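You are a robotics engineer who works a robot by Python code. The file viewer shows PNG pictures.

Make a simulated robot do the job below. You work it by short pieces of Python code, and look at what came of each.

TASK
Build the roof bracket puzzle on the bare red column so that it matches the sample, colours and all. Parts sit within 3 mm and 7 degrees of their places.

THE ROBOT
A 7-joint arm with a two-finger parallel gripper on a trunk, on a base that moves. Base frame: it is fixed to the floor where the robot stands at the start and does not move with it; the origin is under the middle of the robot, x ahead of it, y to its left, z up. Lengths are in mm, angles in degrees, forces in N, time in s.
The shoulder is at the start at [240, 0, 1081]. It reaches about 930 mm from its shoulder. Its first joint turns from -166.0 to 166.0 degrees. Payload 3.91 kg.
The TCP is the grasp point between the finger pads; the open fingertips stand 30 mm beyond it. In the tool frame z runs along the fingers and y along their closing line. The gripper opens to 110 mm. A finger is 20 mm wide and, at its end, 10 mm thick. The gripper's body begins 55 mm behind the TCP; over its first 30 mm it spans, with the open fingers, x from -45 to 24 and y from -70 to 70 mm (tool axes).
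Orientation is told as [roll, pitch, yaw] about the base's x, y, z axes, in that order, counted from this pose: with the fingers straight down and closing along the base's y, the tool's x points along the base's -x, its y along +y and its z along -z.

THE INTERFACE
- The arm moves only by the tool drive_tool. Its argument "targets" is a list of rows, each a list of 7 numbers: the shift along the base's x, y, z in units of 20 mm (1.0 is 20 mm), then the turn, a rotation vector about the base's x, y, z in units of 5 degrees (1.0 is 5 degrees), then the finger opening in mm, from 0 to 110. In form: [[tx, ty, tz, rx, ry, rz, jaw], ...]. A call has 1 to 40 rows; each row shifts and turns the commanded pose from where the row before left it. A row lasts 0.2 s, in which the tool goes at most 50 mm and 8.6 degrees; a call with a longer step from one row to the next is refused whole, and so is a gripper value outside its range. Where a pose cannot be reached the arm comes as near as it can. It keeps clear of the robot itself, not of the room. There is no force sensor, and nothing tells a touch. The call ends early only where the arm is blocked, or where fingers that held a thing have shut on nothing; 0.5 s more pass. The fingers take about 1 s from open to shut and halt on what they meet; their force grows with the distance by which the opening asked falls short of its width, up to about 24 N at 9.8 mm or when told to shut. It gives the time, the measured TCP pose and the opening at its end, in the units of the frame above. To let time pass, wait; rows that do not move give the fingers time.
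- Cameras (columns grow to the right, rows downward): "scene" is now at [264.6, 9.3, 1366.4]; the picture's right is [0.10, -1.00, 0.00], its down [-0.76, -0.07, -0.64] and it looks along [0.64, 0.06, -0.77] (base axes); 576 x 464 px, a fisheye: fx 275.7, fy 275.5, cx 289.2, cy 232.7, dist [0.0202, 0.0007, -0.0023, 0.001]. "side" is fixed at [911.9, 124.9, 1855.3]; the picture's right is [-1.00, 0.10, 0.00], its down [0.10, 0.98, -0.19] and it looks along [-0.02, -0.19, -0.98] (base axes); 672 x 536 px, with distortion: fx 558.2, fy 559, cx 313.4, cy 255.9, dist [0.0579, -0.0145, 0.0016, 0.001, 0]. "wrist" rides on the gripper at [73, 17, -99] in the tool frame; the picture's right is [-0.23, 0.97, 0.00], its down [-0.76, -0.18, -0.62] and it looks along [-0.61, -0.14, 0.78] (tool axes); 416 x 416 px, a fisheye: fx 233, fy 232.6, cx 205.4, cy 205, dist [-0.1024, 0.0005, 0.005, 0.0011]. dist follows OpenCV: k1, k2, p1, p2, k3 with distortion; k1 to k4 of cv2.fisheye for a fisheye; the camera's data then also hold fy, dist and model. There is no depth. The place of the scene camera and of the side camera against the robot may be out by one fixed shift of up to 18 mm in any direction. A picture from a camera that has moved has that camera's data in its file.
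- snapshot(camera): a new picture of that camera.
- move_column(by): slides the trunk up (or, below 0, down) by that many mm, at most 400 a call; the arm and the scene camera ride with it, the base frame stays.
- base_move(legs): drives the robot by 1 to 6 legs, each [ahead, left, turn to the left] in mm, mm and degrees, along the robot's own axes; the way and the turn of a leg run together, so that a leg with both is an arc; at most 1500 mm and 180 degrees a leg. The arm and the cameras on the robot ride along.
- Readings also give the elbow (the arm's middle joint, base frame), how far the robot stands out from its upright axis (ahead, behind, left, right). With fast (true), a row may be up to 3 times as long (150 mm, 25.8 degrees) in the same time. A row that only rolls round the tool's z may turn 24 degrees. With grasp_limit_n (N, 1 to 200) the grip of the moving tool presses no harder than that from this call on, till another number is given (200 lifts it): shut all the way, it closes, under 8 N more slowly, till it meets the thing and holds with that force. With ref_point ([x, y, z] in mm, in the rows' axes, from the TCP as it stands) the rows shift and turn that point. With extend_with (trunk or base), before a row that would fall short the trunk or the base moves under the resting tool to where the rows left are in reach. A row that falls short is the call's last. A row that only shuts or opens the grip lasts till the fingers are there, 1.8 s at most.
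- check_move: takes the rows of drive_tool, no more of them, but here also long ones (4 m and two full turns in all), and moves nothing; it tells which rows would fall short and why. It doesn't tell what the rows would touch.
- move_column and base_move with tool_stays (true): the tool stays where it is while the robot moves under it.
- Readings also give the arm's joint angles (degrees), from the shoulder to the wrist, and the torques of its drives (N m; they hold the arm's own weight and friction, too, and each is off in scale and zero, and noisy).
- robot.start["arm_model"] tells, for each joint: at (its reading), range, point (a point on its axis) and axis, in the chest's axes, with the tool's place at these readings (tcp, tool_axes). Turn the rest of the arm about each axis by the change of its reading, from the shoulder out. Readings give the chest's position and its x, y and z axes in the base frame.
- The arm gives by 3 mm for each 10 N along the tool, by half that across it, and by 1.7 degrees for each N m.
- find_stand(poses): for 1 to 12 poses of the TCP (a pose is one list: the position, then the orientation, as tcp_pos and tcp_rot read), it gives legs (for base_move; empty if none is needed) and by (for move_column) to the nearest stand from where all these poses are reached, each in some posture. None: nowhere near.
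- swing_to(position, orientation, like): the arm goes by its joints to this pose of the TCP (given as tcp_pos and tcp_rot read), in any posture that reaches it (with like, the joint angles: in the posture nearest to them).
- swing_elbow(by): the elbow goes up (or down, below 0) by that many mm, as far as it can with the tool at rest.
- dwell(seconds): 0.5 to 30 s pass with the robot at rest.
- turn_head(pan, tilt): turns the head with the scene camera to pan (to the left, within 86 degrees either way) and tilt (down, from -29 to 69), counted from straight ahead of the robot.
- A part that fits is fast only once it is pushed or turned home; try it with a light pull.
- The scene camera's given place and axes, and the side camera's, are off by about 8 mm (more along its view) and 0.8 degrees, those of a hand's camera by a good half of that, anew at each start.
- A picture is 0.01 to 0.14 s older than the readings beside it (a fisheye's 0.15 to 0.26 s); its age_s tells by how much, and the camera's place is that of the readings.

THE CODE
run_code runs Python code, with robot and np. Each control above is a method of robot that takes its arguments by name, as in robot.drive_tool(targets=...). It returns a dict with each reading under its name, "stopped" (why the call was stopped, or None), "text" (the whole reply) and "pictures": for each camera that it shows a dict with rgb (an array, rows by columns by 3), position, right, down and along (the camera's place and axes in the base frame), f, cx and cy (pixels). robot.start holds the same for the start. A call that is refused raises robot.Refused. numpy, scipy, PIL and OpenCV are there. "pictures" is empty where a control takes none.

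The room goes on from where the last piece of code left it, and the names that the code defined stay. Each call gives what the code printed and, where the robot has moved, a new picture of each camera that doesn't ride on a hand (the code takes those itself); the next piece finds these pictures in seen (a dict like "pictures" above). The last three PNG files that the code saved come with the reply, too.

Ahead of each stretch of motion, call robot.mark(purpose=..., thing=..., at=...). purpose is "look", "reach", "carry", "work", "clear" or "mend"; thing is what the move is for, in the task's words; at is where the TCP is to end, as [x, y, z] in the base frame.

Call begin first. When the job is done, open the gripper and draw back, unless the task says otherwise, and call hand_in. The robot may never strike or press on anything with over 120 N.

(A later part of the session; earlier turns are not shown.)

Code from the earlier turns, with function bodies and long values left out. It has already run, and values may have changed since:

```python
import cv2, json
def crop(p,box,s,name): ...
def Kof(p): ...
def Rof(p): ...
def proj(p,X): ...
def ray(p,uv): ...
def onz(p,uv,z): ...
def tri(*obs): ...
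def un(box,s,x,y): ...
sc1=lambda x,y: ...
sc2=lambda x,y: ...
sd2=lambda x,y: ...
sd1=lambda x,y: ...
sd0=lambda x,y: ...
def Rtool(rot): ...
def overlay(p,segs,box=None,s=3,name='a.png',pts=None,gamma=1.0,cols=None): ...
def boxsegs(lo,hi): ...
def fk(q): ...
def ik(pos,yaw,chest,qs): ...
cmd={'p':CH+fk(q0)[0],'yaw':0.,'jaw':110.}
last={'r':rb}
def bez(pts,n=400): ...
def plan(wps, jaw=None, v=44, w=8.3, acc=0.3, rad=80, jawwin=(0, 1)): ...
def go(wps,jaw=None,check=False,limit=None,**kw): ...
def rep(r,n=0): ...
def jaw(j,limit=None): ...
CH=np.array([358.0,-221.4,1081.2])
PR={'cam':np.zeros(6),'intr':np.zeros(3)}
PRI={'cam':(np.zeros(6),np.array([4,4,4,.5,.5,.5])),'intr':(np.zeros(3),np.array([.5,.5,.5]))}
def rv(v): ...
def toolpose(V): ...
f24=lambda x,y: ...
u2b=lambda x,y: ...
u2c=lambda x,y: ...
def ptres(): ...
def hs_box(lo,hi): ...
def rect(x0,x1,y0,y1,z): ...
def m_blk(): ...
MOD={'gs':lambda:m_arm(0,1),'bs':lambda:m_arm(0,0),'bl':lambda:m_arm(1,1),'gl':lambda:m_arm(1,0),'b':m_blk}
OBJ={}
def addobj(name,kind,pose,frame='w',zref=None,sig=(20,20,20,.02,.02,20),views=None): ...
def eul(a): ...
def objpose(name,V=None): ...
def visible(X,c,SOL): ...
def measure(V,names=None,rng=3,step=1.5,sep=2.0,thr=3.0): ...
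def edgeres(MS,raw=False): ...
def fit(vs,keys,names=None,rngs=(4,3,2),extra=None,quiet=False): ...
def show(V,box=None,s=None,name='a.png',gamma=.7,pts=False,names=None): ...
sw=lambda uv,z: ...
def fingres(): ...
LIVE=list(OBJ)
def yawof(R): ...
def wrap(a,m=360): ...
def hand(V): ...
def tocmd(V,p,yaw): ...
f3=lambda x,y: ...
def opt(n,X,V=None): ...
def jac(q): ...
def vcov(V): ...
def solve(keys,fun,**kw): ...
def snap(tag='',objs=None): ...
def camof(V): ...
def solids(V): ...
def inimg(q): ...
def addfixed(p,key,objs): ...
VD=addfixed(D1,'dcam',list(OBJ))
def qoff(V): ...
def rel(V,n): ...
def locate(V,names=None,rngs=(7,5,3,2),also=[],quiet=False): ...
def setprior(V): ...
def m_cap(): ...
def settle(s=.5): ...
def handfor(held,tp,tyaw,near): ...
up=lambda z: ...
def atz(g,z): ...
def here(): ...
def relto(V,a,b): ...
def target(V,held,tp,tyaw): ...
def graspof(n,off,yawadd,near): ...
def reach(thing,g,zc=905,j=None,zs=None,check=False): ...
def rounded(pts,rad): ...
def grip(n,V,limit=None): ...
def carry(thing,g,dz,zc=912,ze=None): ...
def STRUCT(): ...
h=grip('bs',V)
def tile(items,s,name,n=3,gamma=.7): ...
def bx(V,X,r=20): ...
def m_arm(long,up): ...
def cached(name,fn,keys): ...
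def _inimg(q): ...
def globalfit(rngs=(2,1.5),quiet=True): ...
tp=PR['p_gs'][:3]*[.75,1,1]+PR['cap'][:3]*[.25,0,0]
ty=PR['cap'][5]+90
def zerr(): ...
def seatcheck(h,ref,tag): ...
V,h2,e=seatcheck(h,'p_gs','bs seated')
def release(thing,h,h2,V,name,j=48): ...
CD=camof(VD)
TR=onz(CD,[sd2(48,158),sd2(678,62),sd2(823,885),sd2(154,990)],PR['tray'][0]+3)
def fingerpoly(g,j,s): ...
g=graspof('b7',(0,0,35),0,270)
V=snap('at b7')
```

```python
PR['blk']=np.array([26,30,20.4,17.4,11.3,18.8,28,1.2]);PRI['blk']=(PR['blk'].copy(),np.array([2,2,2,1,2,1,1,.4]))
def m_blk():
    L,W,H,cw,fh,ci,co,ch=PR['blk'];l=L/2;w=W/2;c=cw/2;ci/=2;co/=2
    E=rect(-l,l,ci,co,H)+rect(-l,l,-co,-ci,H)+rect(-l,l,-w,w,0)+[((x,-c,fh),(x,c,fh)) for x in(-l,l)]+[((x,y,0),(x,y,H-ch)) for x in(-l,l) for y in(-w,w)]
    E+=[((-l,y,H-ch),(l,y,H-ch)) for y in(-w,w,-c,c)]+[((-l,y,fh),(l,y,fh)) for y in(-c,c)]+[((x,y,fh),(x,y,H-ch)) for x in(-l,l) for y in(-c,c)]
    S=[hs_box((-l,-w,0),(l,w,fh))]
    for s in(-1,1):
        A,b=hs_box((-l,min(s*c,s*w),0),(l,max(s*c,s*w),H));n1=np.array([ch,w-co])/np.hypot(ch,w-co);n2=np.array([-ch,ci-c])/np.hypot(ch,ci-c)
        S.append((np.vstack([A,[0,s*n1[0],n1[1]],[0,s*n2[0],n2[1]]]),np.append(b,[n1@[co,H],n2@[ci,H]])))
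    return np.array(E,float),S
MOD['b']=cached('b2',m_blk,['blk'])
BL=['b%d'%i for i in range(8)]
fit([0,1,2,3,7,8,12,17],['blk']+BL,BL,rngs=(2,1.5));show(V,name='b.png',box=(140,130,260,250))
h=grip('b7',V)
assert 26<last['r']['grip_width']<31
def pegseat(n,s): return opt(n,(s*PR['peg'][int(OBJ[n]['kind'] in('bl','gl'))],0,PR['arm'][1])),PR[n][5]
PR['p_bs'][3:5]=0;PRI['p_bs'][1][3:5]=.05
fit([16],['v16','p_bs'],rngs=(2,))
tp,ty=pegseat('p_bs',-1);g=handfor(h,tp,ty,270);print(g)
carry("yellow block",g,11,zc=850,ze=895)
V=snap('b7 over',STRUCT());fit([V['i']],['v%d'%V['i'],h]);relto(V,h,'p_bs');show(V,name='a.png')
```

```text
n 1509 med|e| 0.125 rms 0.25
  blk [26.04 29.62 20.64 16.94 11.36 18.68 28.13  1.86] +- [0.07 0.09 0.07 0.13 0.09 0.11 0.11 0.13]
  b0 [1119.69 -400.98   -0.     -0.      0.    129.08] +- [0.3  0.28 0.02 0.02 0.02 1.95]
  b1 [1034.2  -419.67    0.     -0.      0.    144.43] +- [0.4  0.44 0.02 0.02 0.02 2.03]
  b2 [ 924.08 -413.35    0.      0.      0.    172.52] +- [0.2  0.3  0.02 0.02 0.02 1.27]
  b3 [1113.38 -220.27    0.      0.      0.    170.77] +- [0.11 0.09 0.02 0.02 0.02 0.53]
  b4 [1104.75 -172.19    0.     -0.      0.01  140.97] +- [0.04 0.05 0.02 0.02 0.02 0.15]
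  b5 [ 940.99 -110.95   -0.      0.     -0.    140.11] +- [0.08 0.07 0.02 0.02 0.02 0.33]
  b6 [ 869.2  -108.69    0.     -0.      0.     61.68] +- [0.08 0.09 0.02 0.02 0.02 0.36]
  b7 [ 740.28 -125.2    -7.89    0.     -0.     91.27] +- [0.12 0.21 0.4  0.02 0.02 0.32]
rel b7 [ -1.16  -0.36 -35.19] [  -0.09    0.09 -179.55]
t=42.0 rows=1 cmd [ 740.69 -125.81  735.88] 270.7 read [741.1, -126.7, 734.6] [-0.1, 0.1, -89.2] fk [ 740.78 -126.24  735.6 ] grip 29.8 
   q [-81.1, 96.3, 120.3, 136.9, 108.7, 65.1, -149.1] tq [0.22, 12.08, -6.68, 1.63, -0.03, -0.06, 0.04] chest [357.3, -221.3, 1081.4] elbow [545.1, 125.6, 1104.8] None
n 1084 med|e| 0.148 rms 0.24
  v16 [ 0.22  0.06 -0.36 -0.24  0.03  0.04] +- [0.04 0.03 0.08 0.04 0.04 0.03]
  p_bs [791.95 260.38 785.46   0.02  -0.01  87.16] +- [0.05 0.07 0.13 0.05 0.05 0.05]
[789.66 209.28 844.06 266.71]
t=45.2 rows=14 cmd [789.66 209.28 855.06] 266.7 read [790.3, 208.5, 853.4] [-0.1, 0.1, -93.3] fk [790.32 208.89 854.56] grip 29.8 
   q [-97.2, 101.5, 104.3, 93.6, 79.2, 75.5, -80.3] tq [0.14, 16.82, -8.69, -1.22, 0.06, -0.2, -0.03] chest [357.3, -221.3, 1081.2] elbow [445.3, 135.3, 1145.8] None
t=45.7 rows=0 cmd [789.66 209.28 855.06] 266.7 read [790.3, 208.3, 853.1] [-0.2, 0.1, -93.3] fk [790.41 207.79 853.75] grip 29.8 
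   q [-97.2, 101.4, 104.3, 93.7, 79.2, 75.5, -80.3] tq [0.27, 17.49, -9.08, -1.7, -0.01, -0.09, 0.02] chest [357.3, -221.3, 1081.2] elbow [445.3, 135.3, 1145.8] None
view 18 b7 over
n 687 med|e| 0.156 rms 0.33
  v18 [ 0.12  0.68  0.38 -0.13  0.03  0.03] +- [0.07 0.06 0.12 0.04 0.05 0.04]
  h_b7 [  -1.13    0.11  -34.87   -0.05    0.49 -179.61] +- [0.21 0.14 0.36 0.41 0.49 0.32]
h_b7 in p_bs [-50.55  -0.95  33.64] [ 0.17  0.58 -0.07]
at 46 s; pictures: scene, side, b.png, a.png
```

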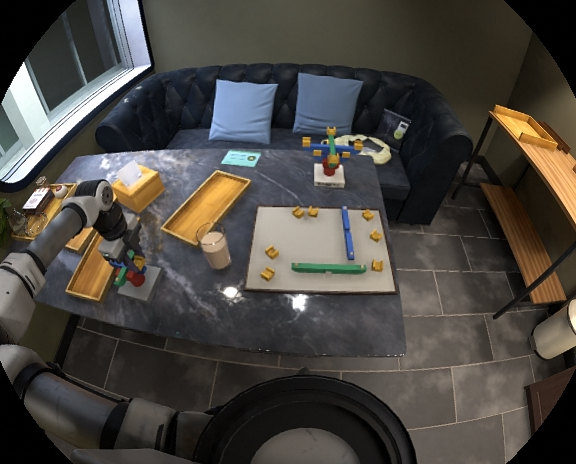

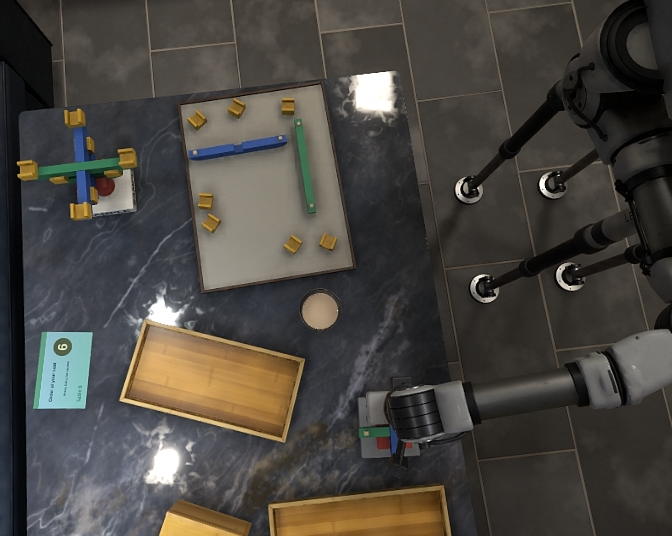

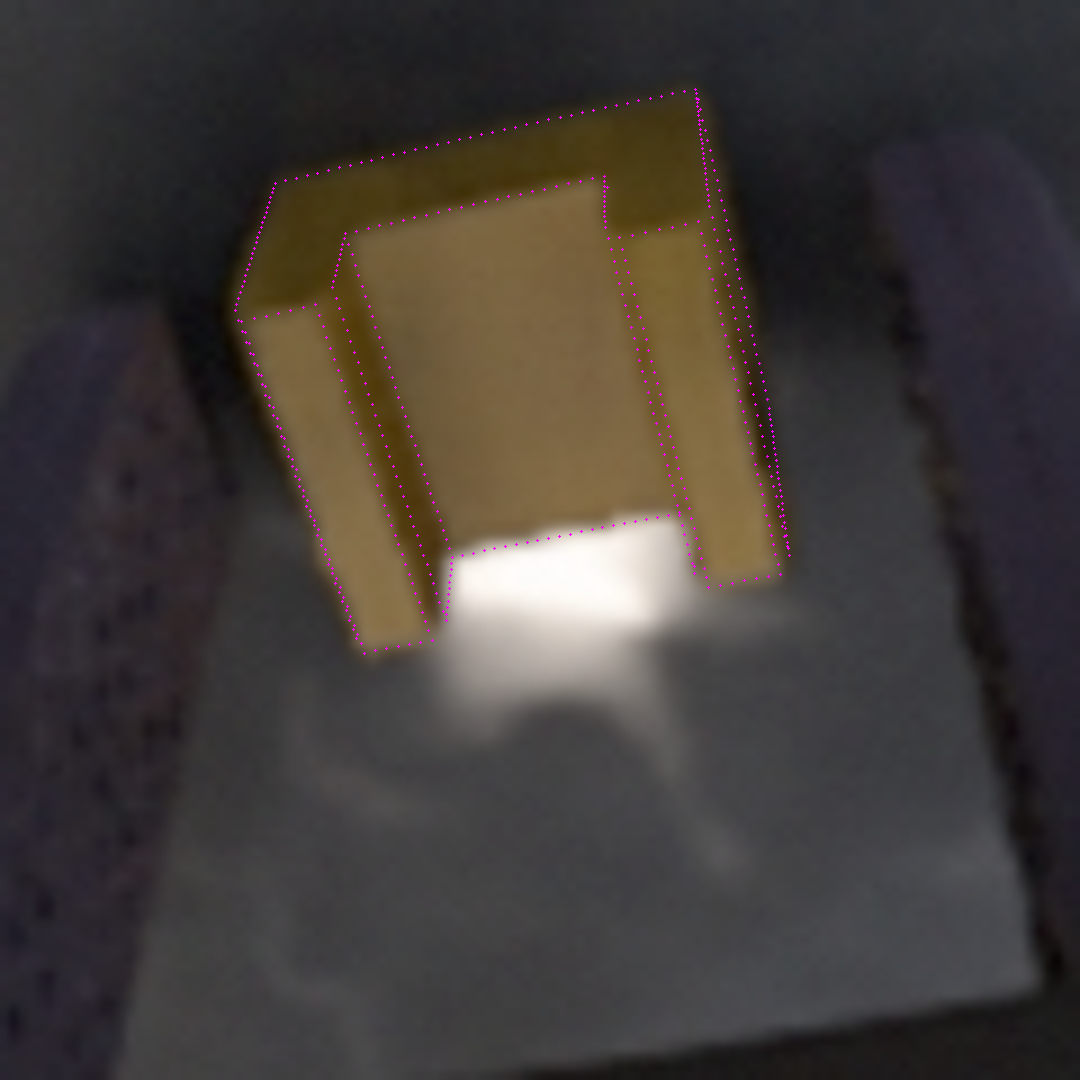

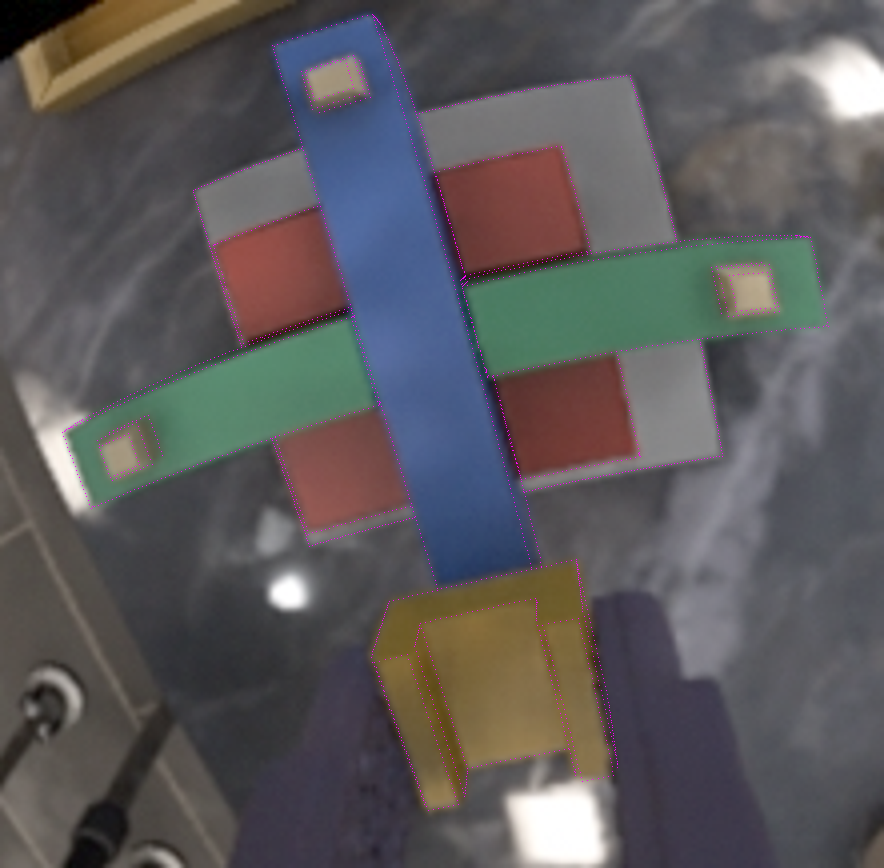

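```python
g=target(V,h,tp,ty);print(g)
go([g+up(8.8),g+up(.1)],v=4,rad=.5)
settle();V,h2,e=seatcheck(h,'p_bs','b7 seated')
```

```text
[788.73 209.91 844.83 266.78]
t=47.3 rows=6 cmd [788.73 209.91 844.93] 266.8 read [789.6, 208.5, 845.9] [-0.2, 0.1, -93.3] fk [788.6  209.2  843.92] grip 29.8 
   q [-97.2, 100.7, 105.1, 93.6, 80.0, 74.8, -80.4] tq [0.34, 16.81, -8.96, -1.57, -0.03, -0.15, 0.09] chest [357.3, -221.3, 1081.2] elbow [448.4, 133.4, 1140.7] None
t=47.8 rows=0 cmd [788.73 209.91 844.93] 266.8 read [789.6, 208.6, 846.0] [-0.2, 0.1, -93.3] fk [788.6  209.2  843.92] grip 29.8 
   q [-97.2, 100.7, 105.1, 93.6, 80.0, 74.8, -80.4] tq [-0.08, 17.01, -9.09, -1.58, 0.0, -0.1, 0.05] chest [357.3, -221.3, 1081.2] elbow [448.4, 133.4, 1140.7] None
view 19 b7 seated
n 654 med|e| 0.149 rms 0.378
  v19 [ 0.62 -0.08  0.1  -0.15  0.01 -0.04] +- [0.06 0.05 0.12 0.05 0.04 0.03]
  h_b7_19 [  -1.19    0.15  -34.71   -0.09    0.53 -179.61] +- [0.22 0.14 0.39 0.4  0.44 0.31]
h_b7_19 in p_bs [-50.32   0.14  24.08] [ 0.15  0.6  -0.08]
at 48 s; pictures: scene, side, a.png
```

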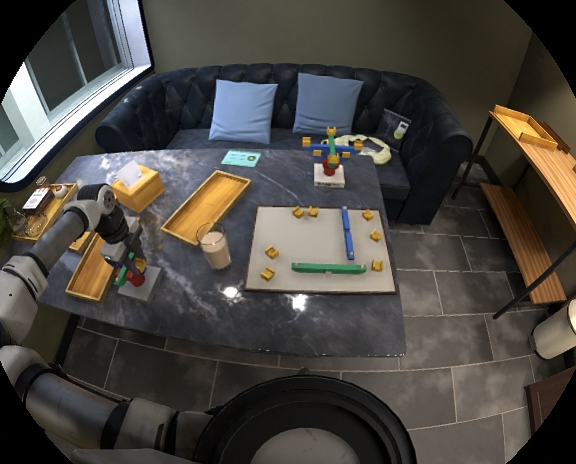

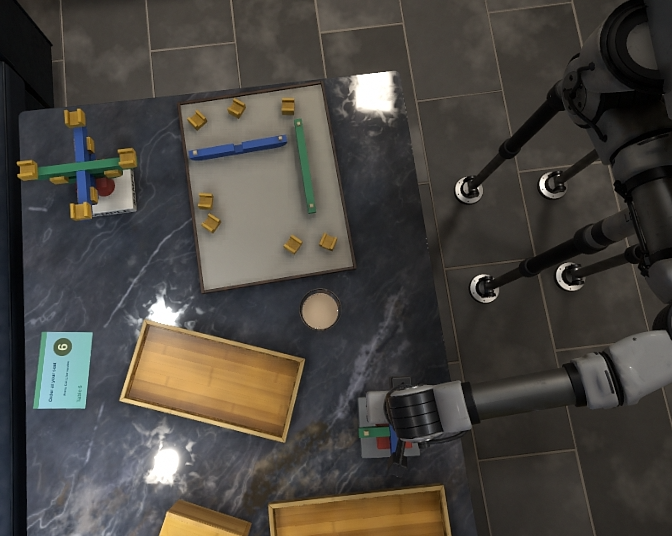

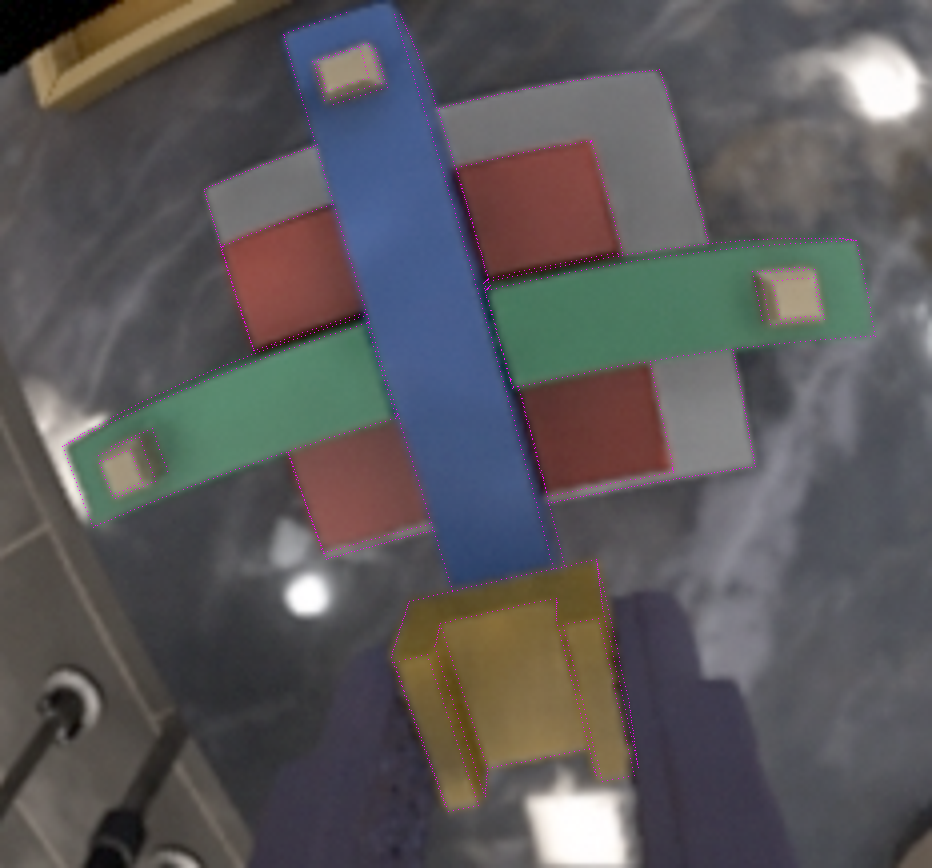

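```python
V=release("yellow block",h,h2,V,'p_b7',j=42);relto(V,'p_b7','p_bs')
def refresh(V,names=None,sig=(1,1,.4,.3,.3,1)):
    # re-measure the built parts in this view, starting from their last poses
    names=names or [n for n in STRUCT() if n[:2]=='p_'];old={n:PR[n].copy() for n in names}
    for n in names: PRI[n]=(PR[n].copy(),np.array(sig,float));PRI[n][0][3:5]=0
    sd=fit([V['i']],['v%d'%V['i']]+names,rngs=(3,2),quiet=True);print(' v',PR['v%d'%V['i']])
    for n in names: print('  d',PR[n]-old[n],end=' ');relto(V,n,'cap')
    return old
old=refresh(V)
```

```text
t=48.6 rows=1 cmd [788.73 209.91 844.93] 266.8 read [789.6, 208.6, 846.0] [-0.2, 0.1, -93.3] fk [788.55 209.61 844.6 ] grip 41.5 
   q [-97.2, 100.8, 105.1, 93.6, 80.0, 74.8, -80.4] tq [0.1, 17.59, -9.14, -1.37, 0.01, -0.07, 0.09] chest [357.3, -221.3, 1081.2] elbow [448.4, 133.4, 1140.7] None
view 20 p_b7 released
n 644 med|e| 0.145 rms 0.344
  v20 [ 0.67 -0.39 -0.34 -0.18  0.02 -0.05] +- [0.06 0.05 0.12 0.05 0.04 0.04]
  p_b7 [789.33 210.08 809.45   0.06   0.47  86.92] +- [0.19 0.24 0.46 0.49 0.34 0.36]
p_b7 in cap [  0.11 -50.47  24.96] [ 0.08  0.47 89.69]
p_b7 in p_bs [-50.36   0.13  24.  ] [ 0.04  0.49 -0.24]
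n 691 med|e| 0.111 rms 0.312
 v [ 0.66 -0.84 -0.36 -0.02  0.   -0.02]
  d [ 0.01 -0.45 -0.08  0.   -0.14  0.02] p_gs in cap [ 0.61 -0.36  0.7 ] [ 0.   -0.11  0.03]
  d [-0.03 -0.58  0.59  0.33 -0.12  0.1 ] p_bs in cap [ 0.28 -0.69  1.56] [ 0.37 -0.13 90.03]
  d [ 0.02 -0.31  0.01 -0.04 -0.31  0.05] p_b7 in cap [  0.15 -50.78  24.97] [ 0.04  0.17 89.73]
at 49 s; pictures: scene, side, b.png
```

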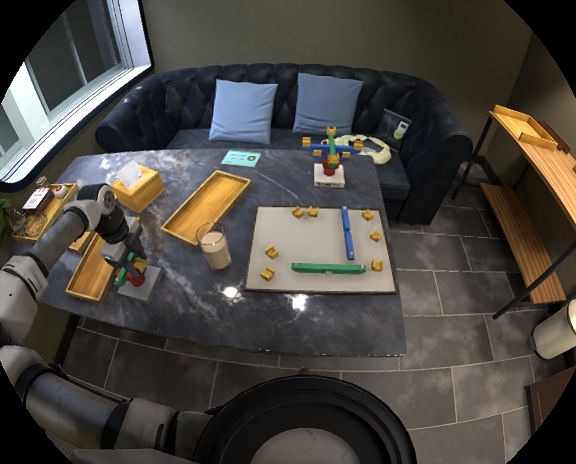

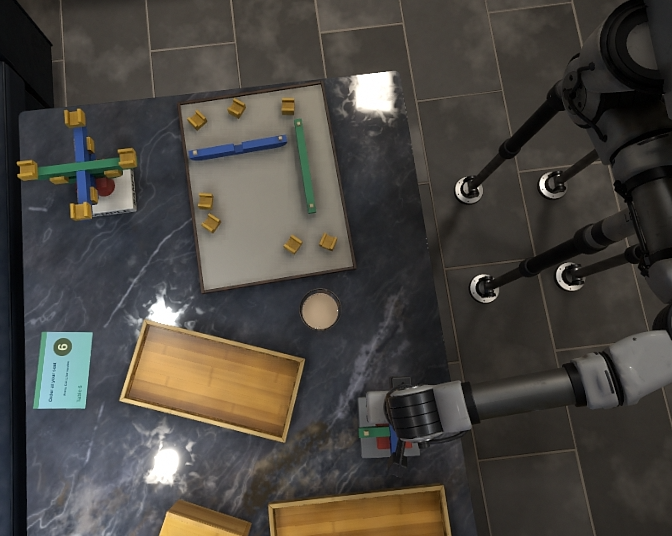

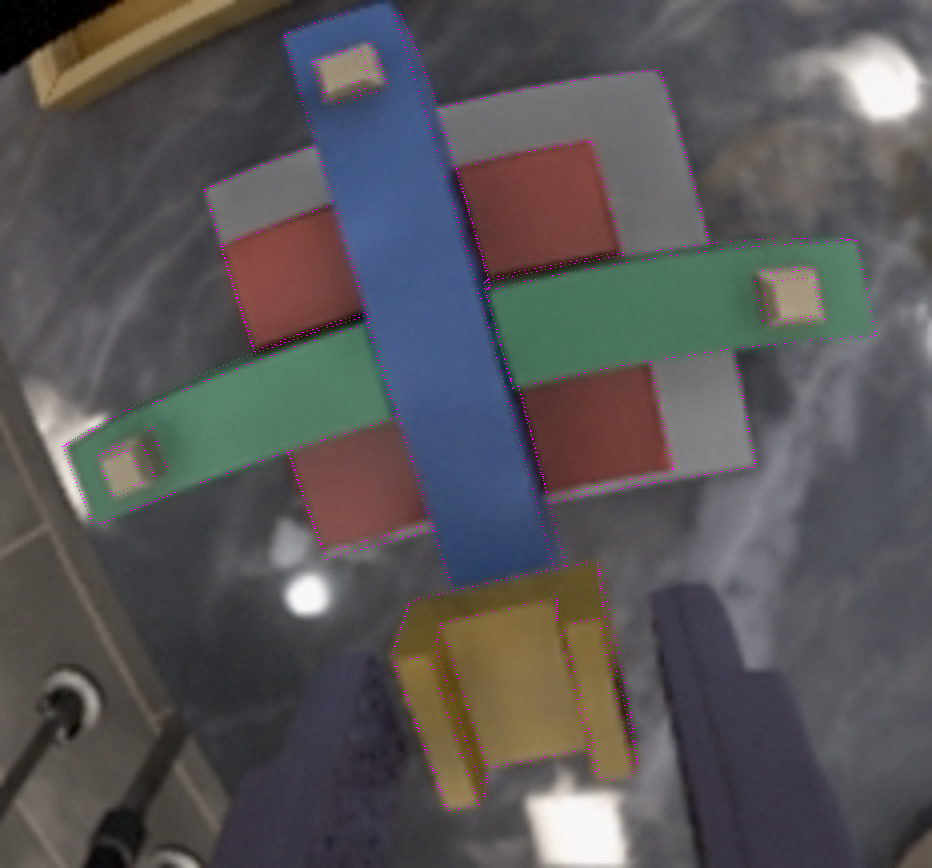

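```python
for n in('p_gs','p_bs'): PR[n][2]=785.3;PR[n][3:5]=0
def atblock(n,near,zs=None,z=36,j=None,zc=905):
    g=graspof(n,(0,0,z),0,near);print(g)
    reach("yellow block",g,zc=zc,zs=zs,j=j)
    V=snap('at '+n);fit([V['i']],['v%d'%V['i'],n]);e=rel(V,n);show(V,name='a.png',box=(0,0,416,280),s=3);return V,e
V,e=atblock('b4',141)
```

```text
[1104.75 -172.18  744.05  140.97]
t=53.5 rows=22 cmd [1104.75 -172.18  744.05] 141.0 read [1105.6, -172.4, 743.2] [0.2, -0.2, 140.9] fk [1105.82 -173.09  745.17] grip 41.5 
   q [-33.2, 84.5, 103.6, 58.4, 87.5, 75.6, 13.6] tq [0.4, 20.28, -7.27, -0.88, 0.04, -0.15, 0.04] chest [357.7, -222.5, 1080.1] elbow [776.6, -54.3, 1035.8] None
t=54.0 rows=0 cmd [1104.75 -172.18  744.05] 141.0 read [1105.6, -172.3, 742.7] [0.2, -0.2, 140.9] fk [1105.82 -173.09  745.17] grip 41.5 
   q [-33.2, 84.5, 103.6, 58.4, 87.5, 75.6, 13.6] tq [0.27, 20.71, -7.77, -0.4, -0.04, -0.13, 0.01] chest [357.8, -222.5, 1080.1] elbow [776.6, -54.3, 1035.8] None
view 21 at b4
n 357 med|e| 0.134 rms 0.294
  v21 [ 0.07  0.51 -1.17  0.1  -0.06 -0.01] +- [0.08 0.07 0.17 0.06 0.06 0.05]
  b4 [1105.11 -171.9    -0.      0.     -0.    140.77] +- [0.1  0.13 0.02 0.02 0.02 0.38]
rel b4 [  0.65  -0.15 -35.  ] [-0.02  0.12 -0.1 ]
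at 54 s; pictures: scene, side, a.png
```

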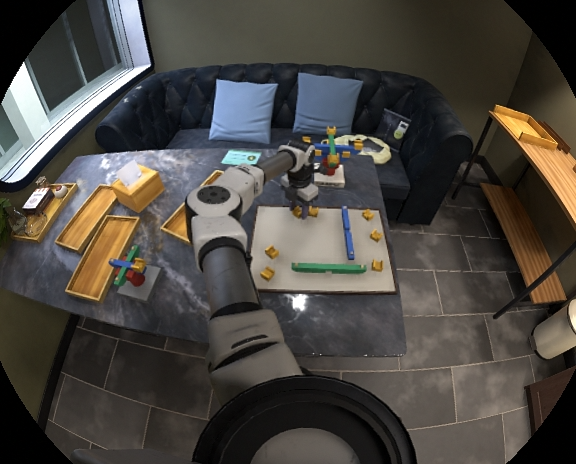

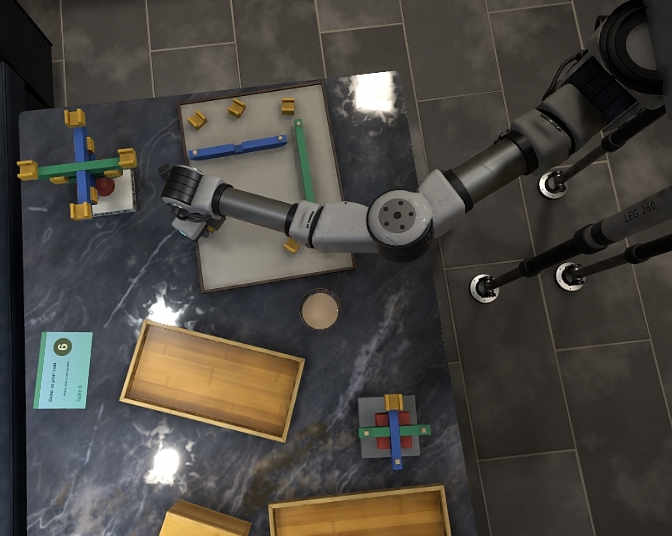

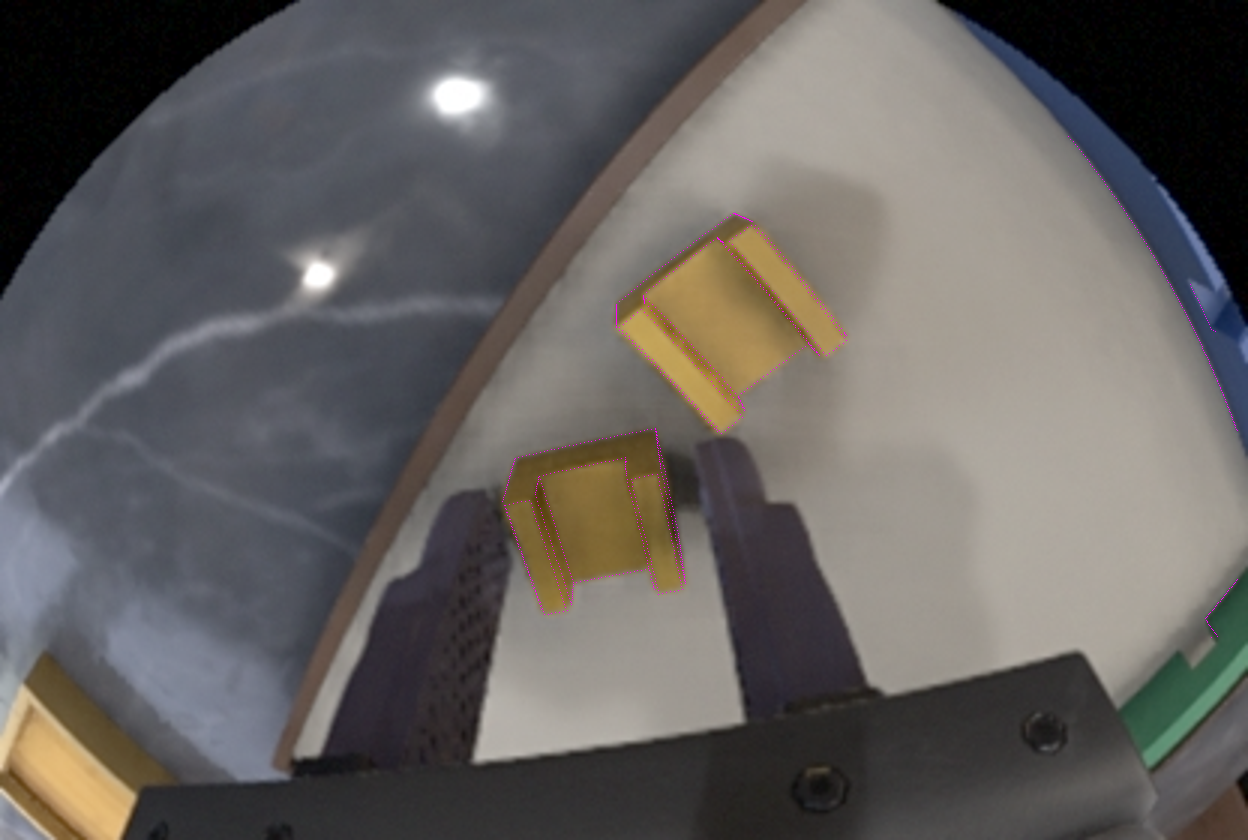

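```python
def grip(n,V,limit=None):
    e=rel(V,n);r=jaw(0,limit);LIVE.remove(n);h='h_'+n
    e[1]=0.05;e[5]=round(e[5]/90)*90+.2
    addobj(h,OBJ[n]['kind'],e,frame='t',sig=(1,.3,.4,.4,.6,.4));LIVE.append(h);return h
def overpeg(n,V,arm,s,near,zc=912,ze=None):
    h=grip(n,V);assert 26<last['r']['grip_width']<31
    tp,ty=pegseat(arm,s);g=handfor(h,tp,ty,near);print(g)
    carry("yellow block",g,11.5,zc=zc,ze=ze)
    V=snap(n+' over',STRUCT());fit([V['i']],['v%d'%V['i'],h]);e=relto(V,h,arm);show(V,name='a.png');return V,h,e
V,h,e=overpeg('b4',V,'p_gs',1,180)
```

```text
rel b4 [  0.65  -0.15 -35.  ] [-0.02  0.12 -0.1 ]
t=55.0 rows=1 cmd [1104.75 -172.18  744.05] 141.0 read [1105.6, -172.3, 742.7] [0.2, -0.2, 140.9] fk [1105.82 -173.09  745.17] grip 30.0 
   q [-33.2, 84.5, 103.6, 58.4, 87.5, 75.6, 13.6] tq [0.2, 21.1, -7.71, -0.47, 0.0, -0.11, 0.07] chest [357.8, -222.5, 1080.1] elbow [776.6, -54.3, 1035.8] None
[842.82 257.73 843.71 177.06]
t=59.2 rows=19 cmd [842.82 257.73 855.21] 177.1 read [844.8, 257.1, 854.0] [0.0, 0.0, 177.1] fk [844.17 257.06 853.57] grip 29.9 
   q [-87.9, 94.3, 99.2, 74.6, 83.2, 82.3, 17.1] tq [-0.11, 19.46, -8.92, -0.82, 0.02, -0.15, 0.02] chest [357.9, -221.0, 1081.8] elbow [508.3, 137.4, 1100.8] None
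t=59.7 rows=0 cmd [842.82 257.73 855.21] 177.1 read [844.7, 257.0, 854.3] [0.0, 0.0, 177.1] fk [843.5  257.08 853.49] grip 29.9 
   q [-88.0, 94.3, 99.2, 74.7, 83.2, 82.3, 17.1] tq [0.37, 19.97, -9.41, -0.99, -0.04, -0.06, 0.04] chest [357.9, -221.0, 1081.8] elbow [507.6, 137.9, 1105.8] None
view 22 b4 over
n 387 med|e| 0.21 rms 0.319
  v22 [ 0.45  0.04  0.96 -0.06 -0.16 -0.04] +- [0.16 0.12 0.16 0.05 0.06 0.06]
  h_b4 [  0.51   0.08 -34.55   0.03  -0.11   0.08] +- [0.18 0.12 0.31 0.34 0.51 0.29]
h_b4 in p_gs [51.47 -0.73 34.7 ] [  0.16   0.08 179.84]
at 60 s; pictures: scene, side, a.png
```

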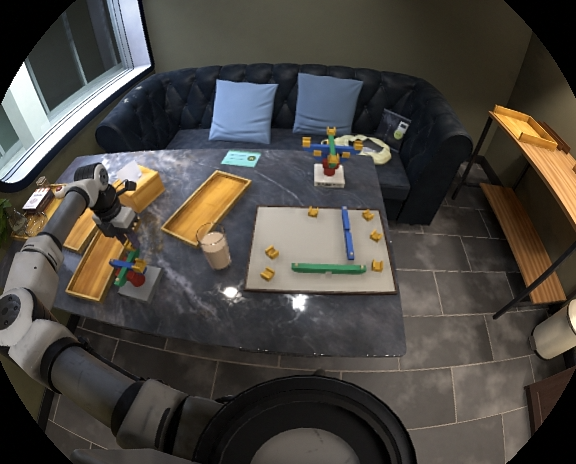

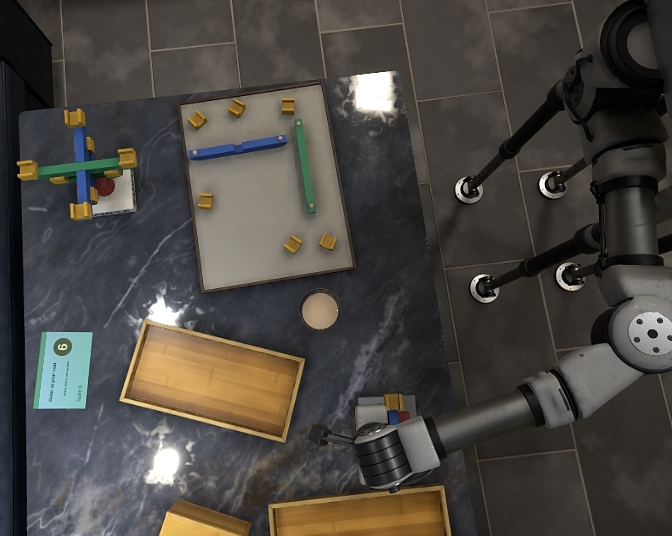

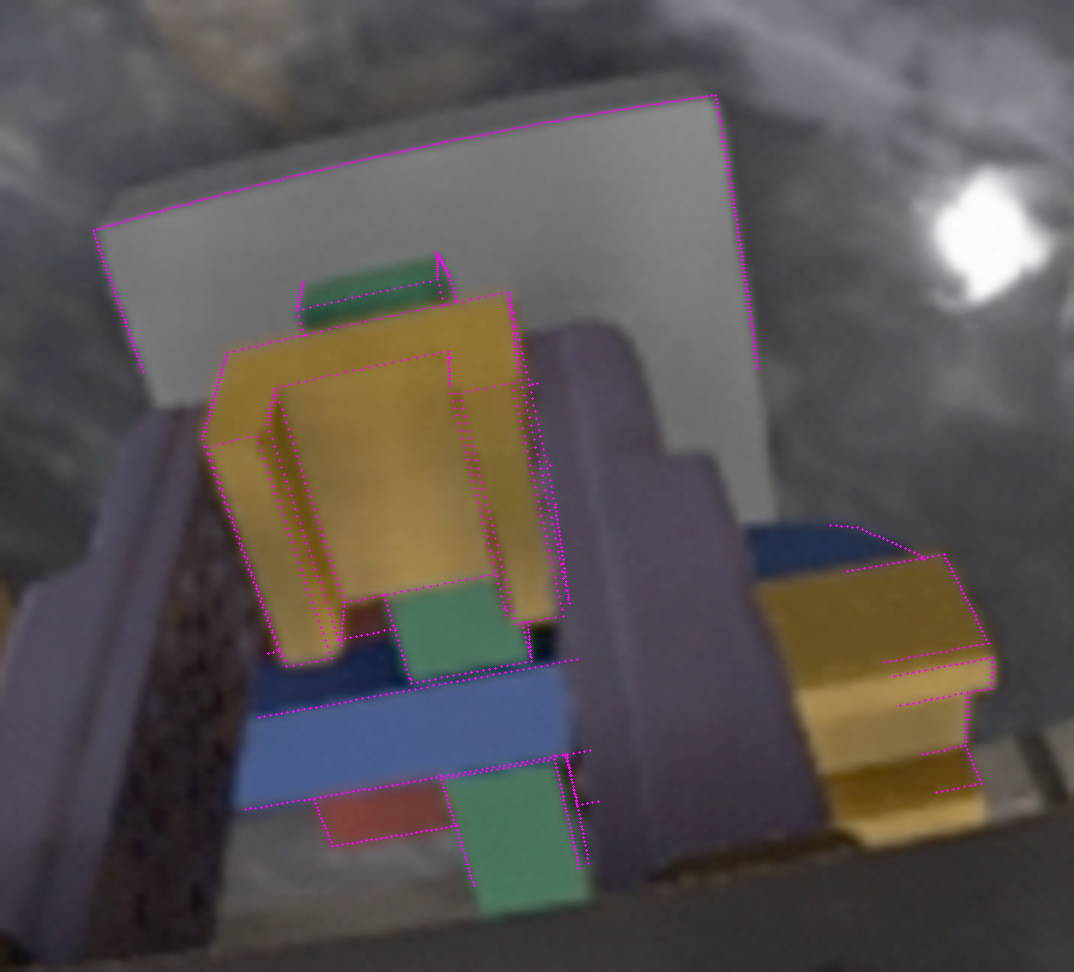

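```python
def lower(V,h,arm,s,dz=.1):
    tp,ty=pegseat(arm,s);g=target(V,h,tp,ty);print(g)
    go([g+up(9),g+up(dz)],v=4,rad=.5)
    settle();return seatcheck(h,arm,h+' seated')
V,h2,e=lower(V,h,'p_gs',1)
def okseat(e,po): return abs(abs(e[0])-po)<1 and abs(e[1])<1 and 22.5<e[2]<24.8 and abs(e[3])<1.5 and abs(e[4])<1.8
if okseat(e,50):
    V=release("yellow block",h,h2,V,'p_b4',j=42);relto(V,'p_b4','p_gs')
```

```text
[841.36 258.53 843.93 177.22]
t=61.2 rows=6 cmd [841.36 258.53 844.03] 177.2 read [843.2, 257.4, 843.6] [0.0, 0.0, 177.1] fk [842.89 257.36 843.63] grip 29.9 
   q [-88.0, 93.6, 99.8, 74.7, 83.8, 81.5, 17.1] tq [0.19, 19.42, -9.06, -0.85, -0.03, -0.21, 0.0] chest [357.9, -221.0, 1081.8] elbow [504.8, 138.0, 1095.4] None
t=61.7 rows=0 cmd [841.36 258.53 844.03] 177.2 read [843.2, 257.3, 843.5] [0.0, 0.0, 177.1] fk [842.05 258.03 843.63] grip 29.9 
   q [-88.1, 93.6, 99.8, 74.7, 83.8, 81.5, 17.1] tq [0.34, 19.52, -9.13, -0.71, -0.14, -0.13, 0.05] chest [357.9, -221.0, 1081.8] elbow [504.8, 138.0, 1095.4] None
view 23 h_b4 seated
n 400 med|e| 0.18 rms 0.382
  v23 [ 0.6  -0.58  0.62 -0.05 -0.16 -0.04] +- [0.15 0.1  0.14 0.05 0.06 0.06]
  h_b4_23 [  0.37   0.22 -34.03   0.09  -0.69  -0.07] +- [0.28 0.15 0.45 0.39 0.77 0.31]
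h_b4_23 in p_gs [50.33 -0.76 24.87] [  0.16  -0.5  179.71]
at 62 s; pictures: scene, side, a.png
```

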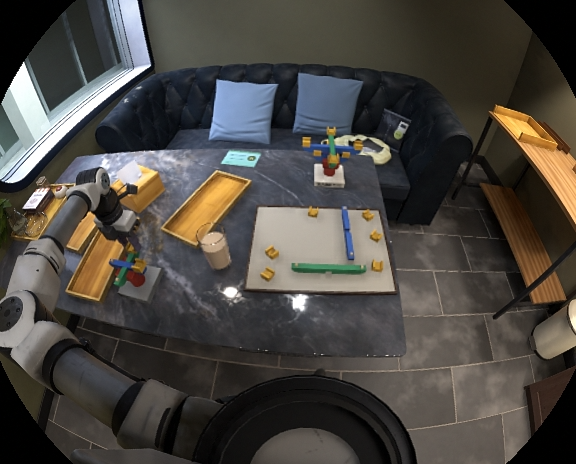

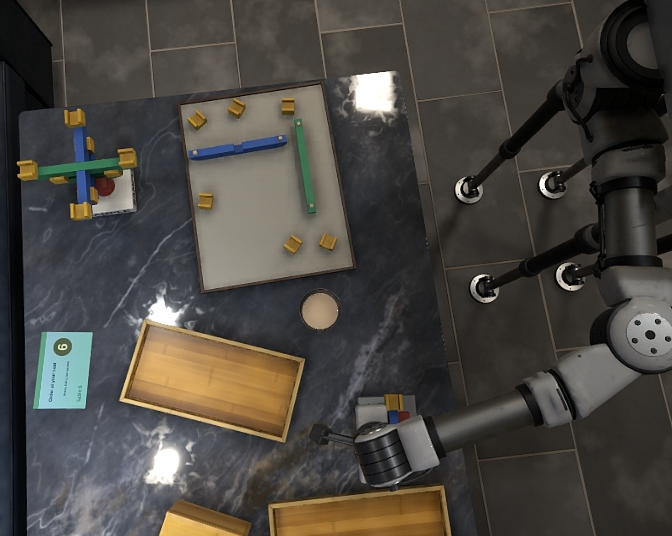

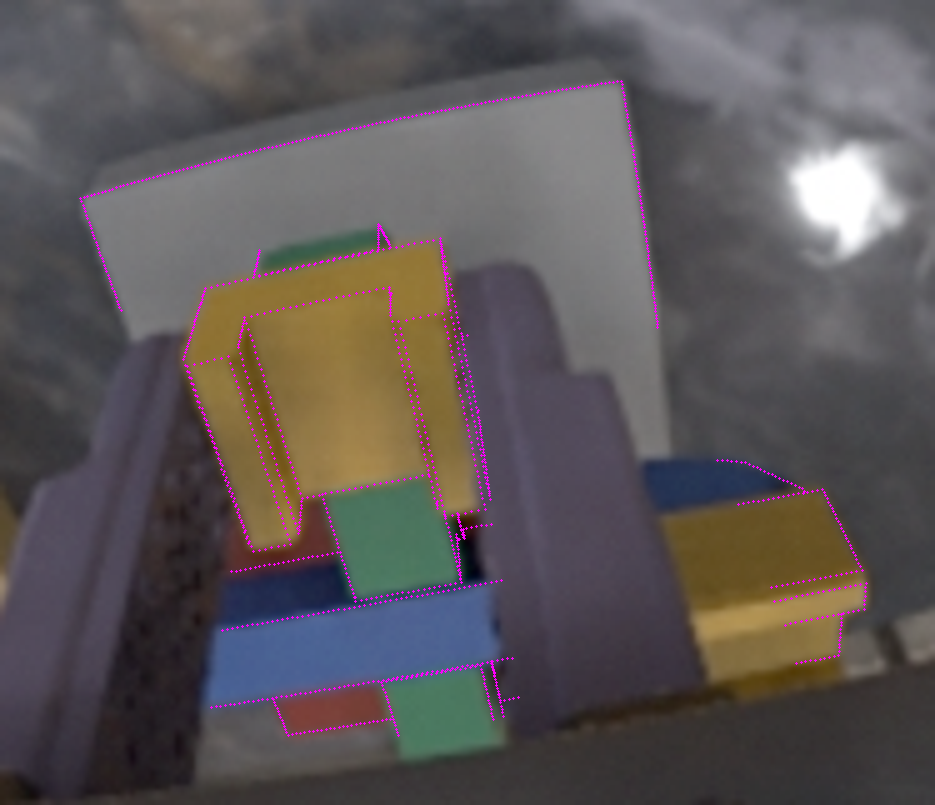

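```python
V=release("yellow block",h,h2,V,'p_b4',j=42);e=relto(V,'p_b4','p_gs')
def okseat(e,po): return abs(abs(e[0])-po)<1.2 and abs(e[1])<1.2 and 22.5<e[2]<25.2 and abs(e[3])<1.5 and abs(e[4])<1.8
assert okseat(e,50)
V,e=atblock('b6',62)
```

```text
t=62.4 rows=1 cmd [841.36 258.53 844.03] 177.2 read [843.2, 257.3, 843.6] [0.0, 0.0, 177.1] fk [842.05 258.03 843.63] grip 42.1 
   q [-88.1, 93.6, 99.8, 74.7, 83.8, 81.5, 17.1] tq [0.24, 19.46, -9.0, -1.11, -0.05, -0.13, 0.01] chest [357.9, -221.0, 1081.8] elbow [504.8, 138.0, 1095.4] None
view 24 p_b4 released
n 384 med|e| 0.15 rms 0.389
  v24 [ 0.68 -0.59  0.41 -0.03 -0.13  0.02] +- [0.15 0.1  0.15 0.05 0.06 0.06]
  p_b4 [842.62 256.97 810.01   0.03  -0.1  177.13] +- [0.33 0.22 0.55 0.47 0.52 0.39]
p_b4 in cap [51.07 -1.06 25.5 ] [  0.03  -0.12 179.9 ]
p_b4 in p_gs [50.45 -0.73 24.71] [  0.03  -0.1  179.86]
[ 869.2  -108.69  744.05   61.68]
t=67.1 rows=21 cmd [ 869.2  -108.69  744.05] 61.7 read [870.5, -109.8, 742.1] [0.2, 0.1, 61.6] fk [ 870.39 -109.46  742.85] grip 42.1 
   q [-71.9, 86.4, 108.3, 114.6, 101.1, 75.3, 73.6] tq [-0.15, 13.97, -8.91, 1.52, -0.01, -0.15, 0.05] chest [357.0, -220.9, 1080.3] elbow [599.6, 109.5, 1046.5] None
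t=67.6 rows=0 cmd [ 869.2  -108.69  744.05] 61.7 read [870.4, -109.7, 742.4] [0.2, 0.1, 61.7] fk [ 870.93 -109.59  743.47] grip 42.1 
   q [-71.9, 86.4, 108.2, 114.6, 101.1, 75.3, 73.6] tq [0.22, 14.57, -8.88, 0.87, -0.08, -0.05, 0.05] chest [357.0, -220.9, 1080.3] elbow [598.5, 107.2, 1048.1] None
view 25 at b6
n 333 med|e| 0.09 rms 0.244
  v25 [ 0.32  0.29  0.12 -0.04 -0.08 -0.  ] +- [0.15 0.1  0.2  0.06 0.05 0.05]
  b6 [ 868.88 -108.85   -0.      0.     -0.     61.79] +- [0.13 0.14 0.02 0.02 0.02 0.32]
rel b6 [ -0.53   1.95 -35.36] [-0.11 -0.04  0.1 ]
at 68 s; pictures: scene, side, b.png, a.png
```

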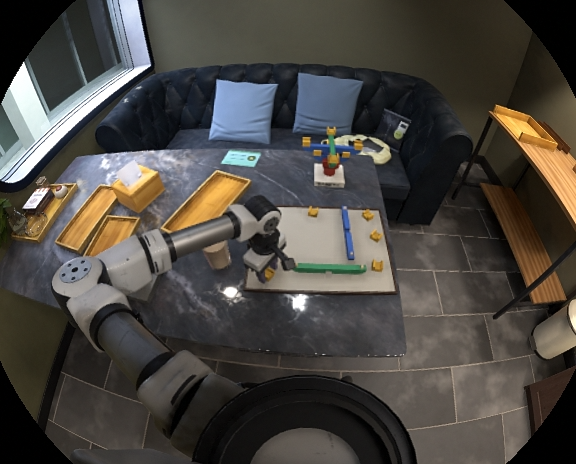

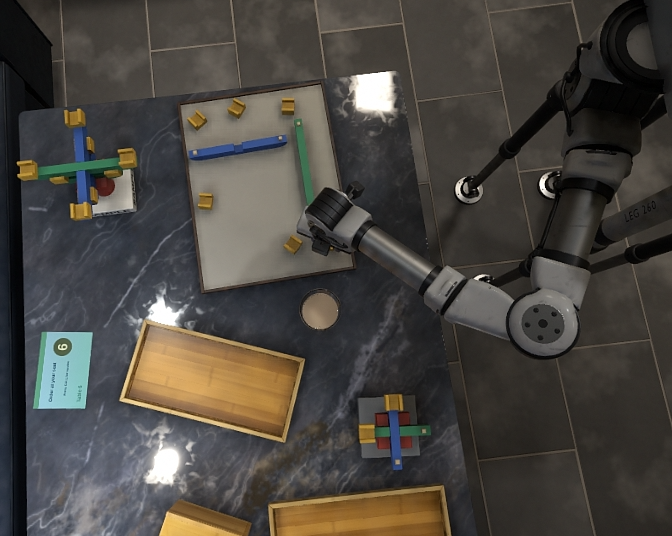

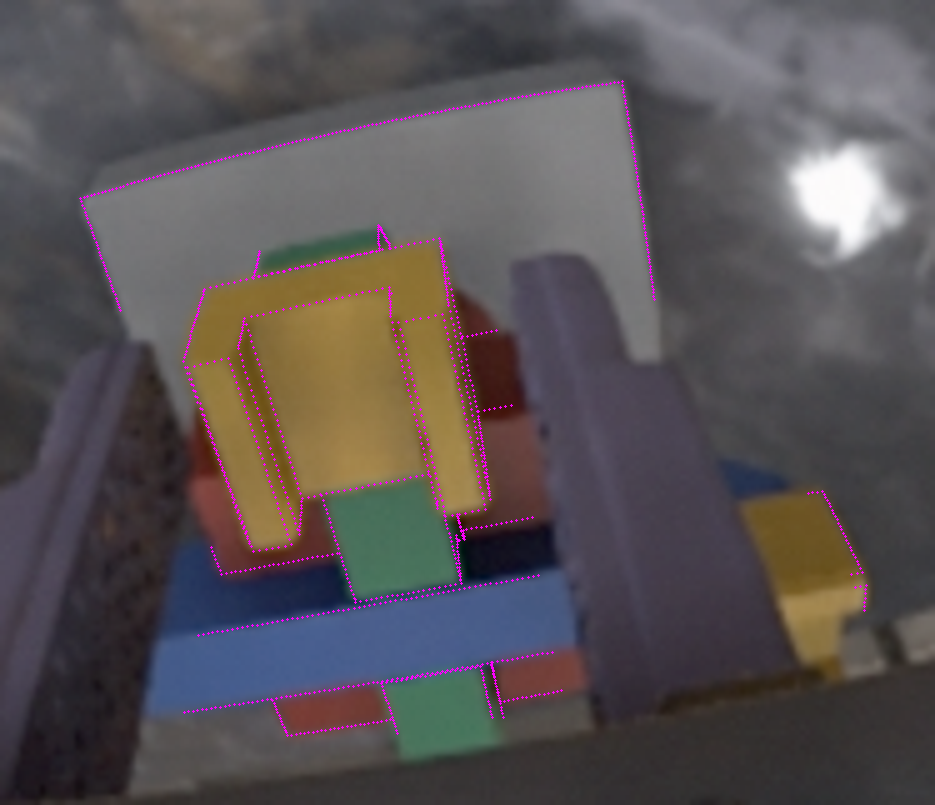

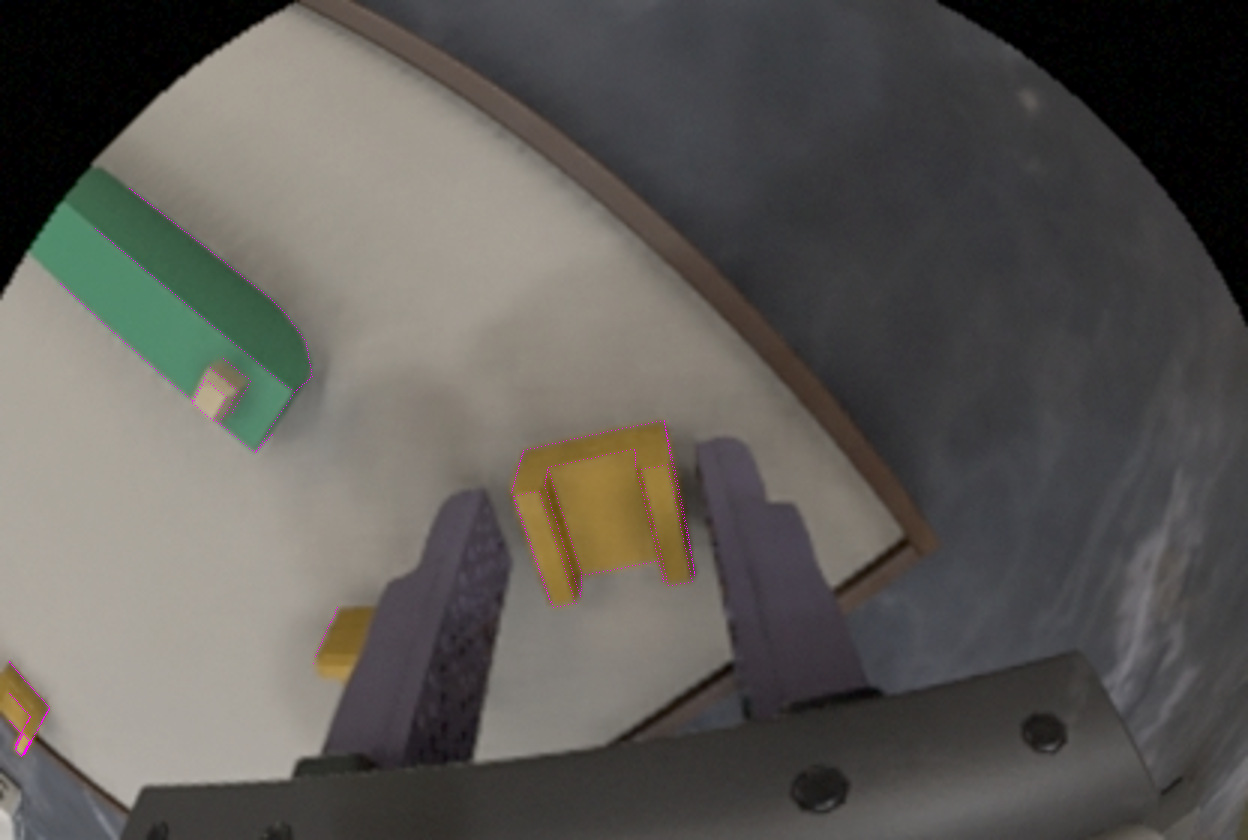

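```python
def rebase(V,k=1.):
    hp,H=hand(V);d=(hp-V['cmd']['p'])*k;cmd['p']=cmd['p']+d;V['cmd']['p']=V['cmd']['p']+d;print('rebase',d)
rebase(V,.8)
V,h,e=overpeg('b6',V,'p_bs',1,90)
old=refresh(V);relto(V,h,'p_bs')
```

```text
rebase [ 1.37 -0.51 -0.52]
rel b6 [ -0.53   1.95 -35.36] [-0.11 -0.04  0.1 ]
t=68.3 rows=1 cmd [ 870.57 -109.19  743.53] 61.7 read [870.4, -109.7, 742.4] [0.2, 0.1, 61.7] fk [ 870.93 -109.59  743.47] grip 29.7 
   q [-71.9, 86.4, 108.2, 114.6, 101.1, 75.3, 73.6] tq [0.38, 13.91, -9.04, 0.65, -0.07, -0.03, 0.05] chest [357.0, -220.9, 1080.3] elbow [598.5, 107.2, 1048.1] None
[794.38 310.23 844.07  87.06]
t=72.1 rows=17 cmd [794.38 310.23 855.57] 87.1 read [794.2, 309.6, 855.9] [-0.2, 0.1, 86.8] fk [793.62 310.04 852.79] grip 29.7 
   q [-92.8, 91.6, 96.0, 70.4, 86.3, 84.8, 115.9] tq [-0.4, 19.91, -8.71, -0.51, -0.02, -0.14, 0.0] chest [358.3, -222.2, 1082.9] elbow [476.4, 141.7, 1090.5] None
t=72.6 rows=0 cmd [794.38 310.23 855.57] 87.1 read [794.1, 309.4, 856.1] [-0.2, 0.1, 86.8] fk [794.02 310.44 854.32] grip 29.7 
   q [-92.8, 91.7, 95.9, 70.4, 86.3, 84.8, 115.9] tq [0.43, 20.06, -8.47, -0.45, -0.1, -0.08, 0.06] chest [358.3, -222.3, 1082.9] elbow [476.9, 139.9, 1089.2] None
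view 26 b6 over
n 809 med|e| 0.213 rms 0.424
  v26 [ 0.16 -0.2   1.51  0.   -0.01  0.1 ] +- [0.07 0.06 0.12 0.04 0.04 0.04]
  h_b6 [ -0.75   0.01 -35.1   -0.01  -0.08   0.15] +- [0.17 0.14 0.31 0.36 0.46 0.3 ]
h_b6 in p_bs [49.46  0.09 35.71] [-0.24 -0.04 -0.23]
n 764 med|e| 0.12 rms 0.275
 v [ 0.11  0.08  0.9  -0.06 -0.01  0.02]
  d [-0.04  0.34  0.04  0.   -0.   -0.5 ] p_gs in cap [ 0.55 -0.03  0.85] [ 0.01  0.02 -0.47]
  d [-0.1  -0.02  0.31 -0.21 -0.04 -0.08] p_bs in cap [ 0.19 -0.72  1.12] [-0.19 -0.04 89.96]
  d [-0.28  0.39  0.08 -0.02  0.14 -0.34] p_b7 in cap [ -0.16 -50.4   25.05] [ 0.02  0.31 89.4 ]
  d [-0.84  0.11 -0.27 -0.02  0.21 -0.55] p_b4 in cap [50.23 -1.   25.23] [  0.01   0.09 179.34]
h_b6 in p_bs [49.76 -0.01 34.76] [-0.04  0.06 -0.23]
at 73 s; pictures: scene, side, a.png
```

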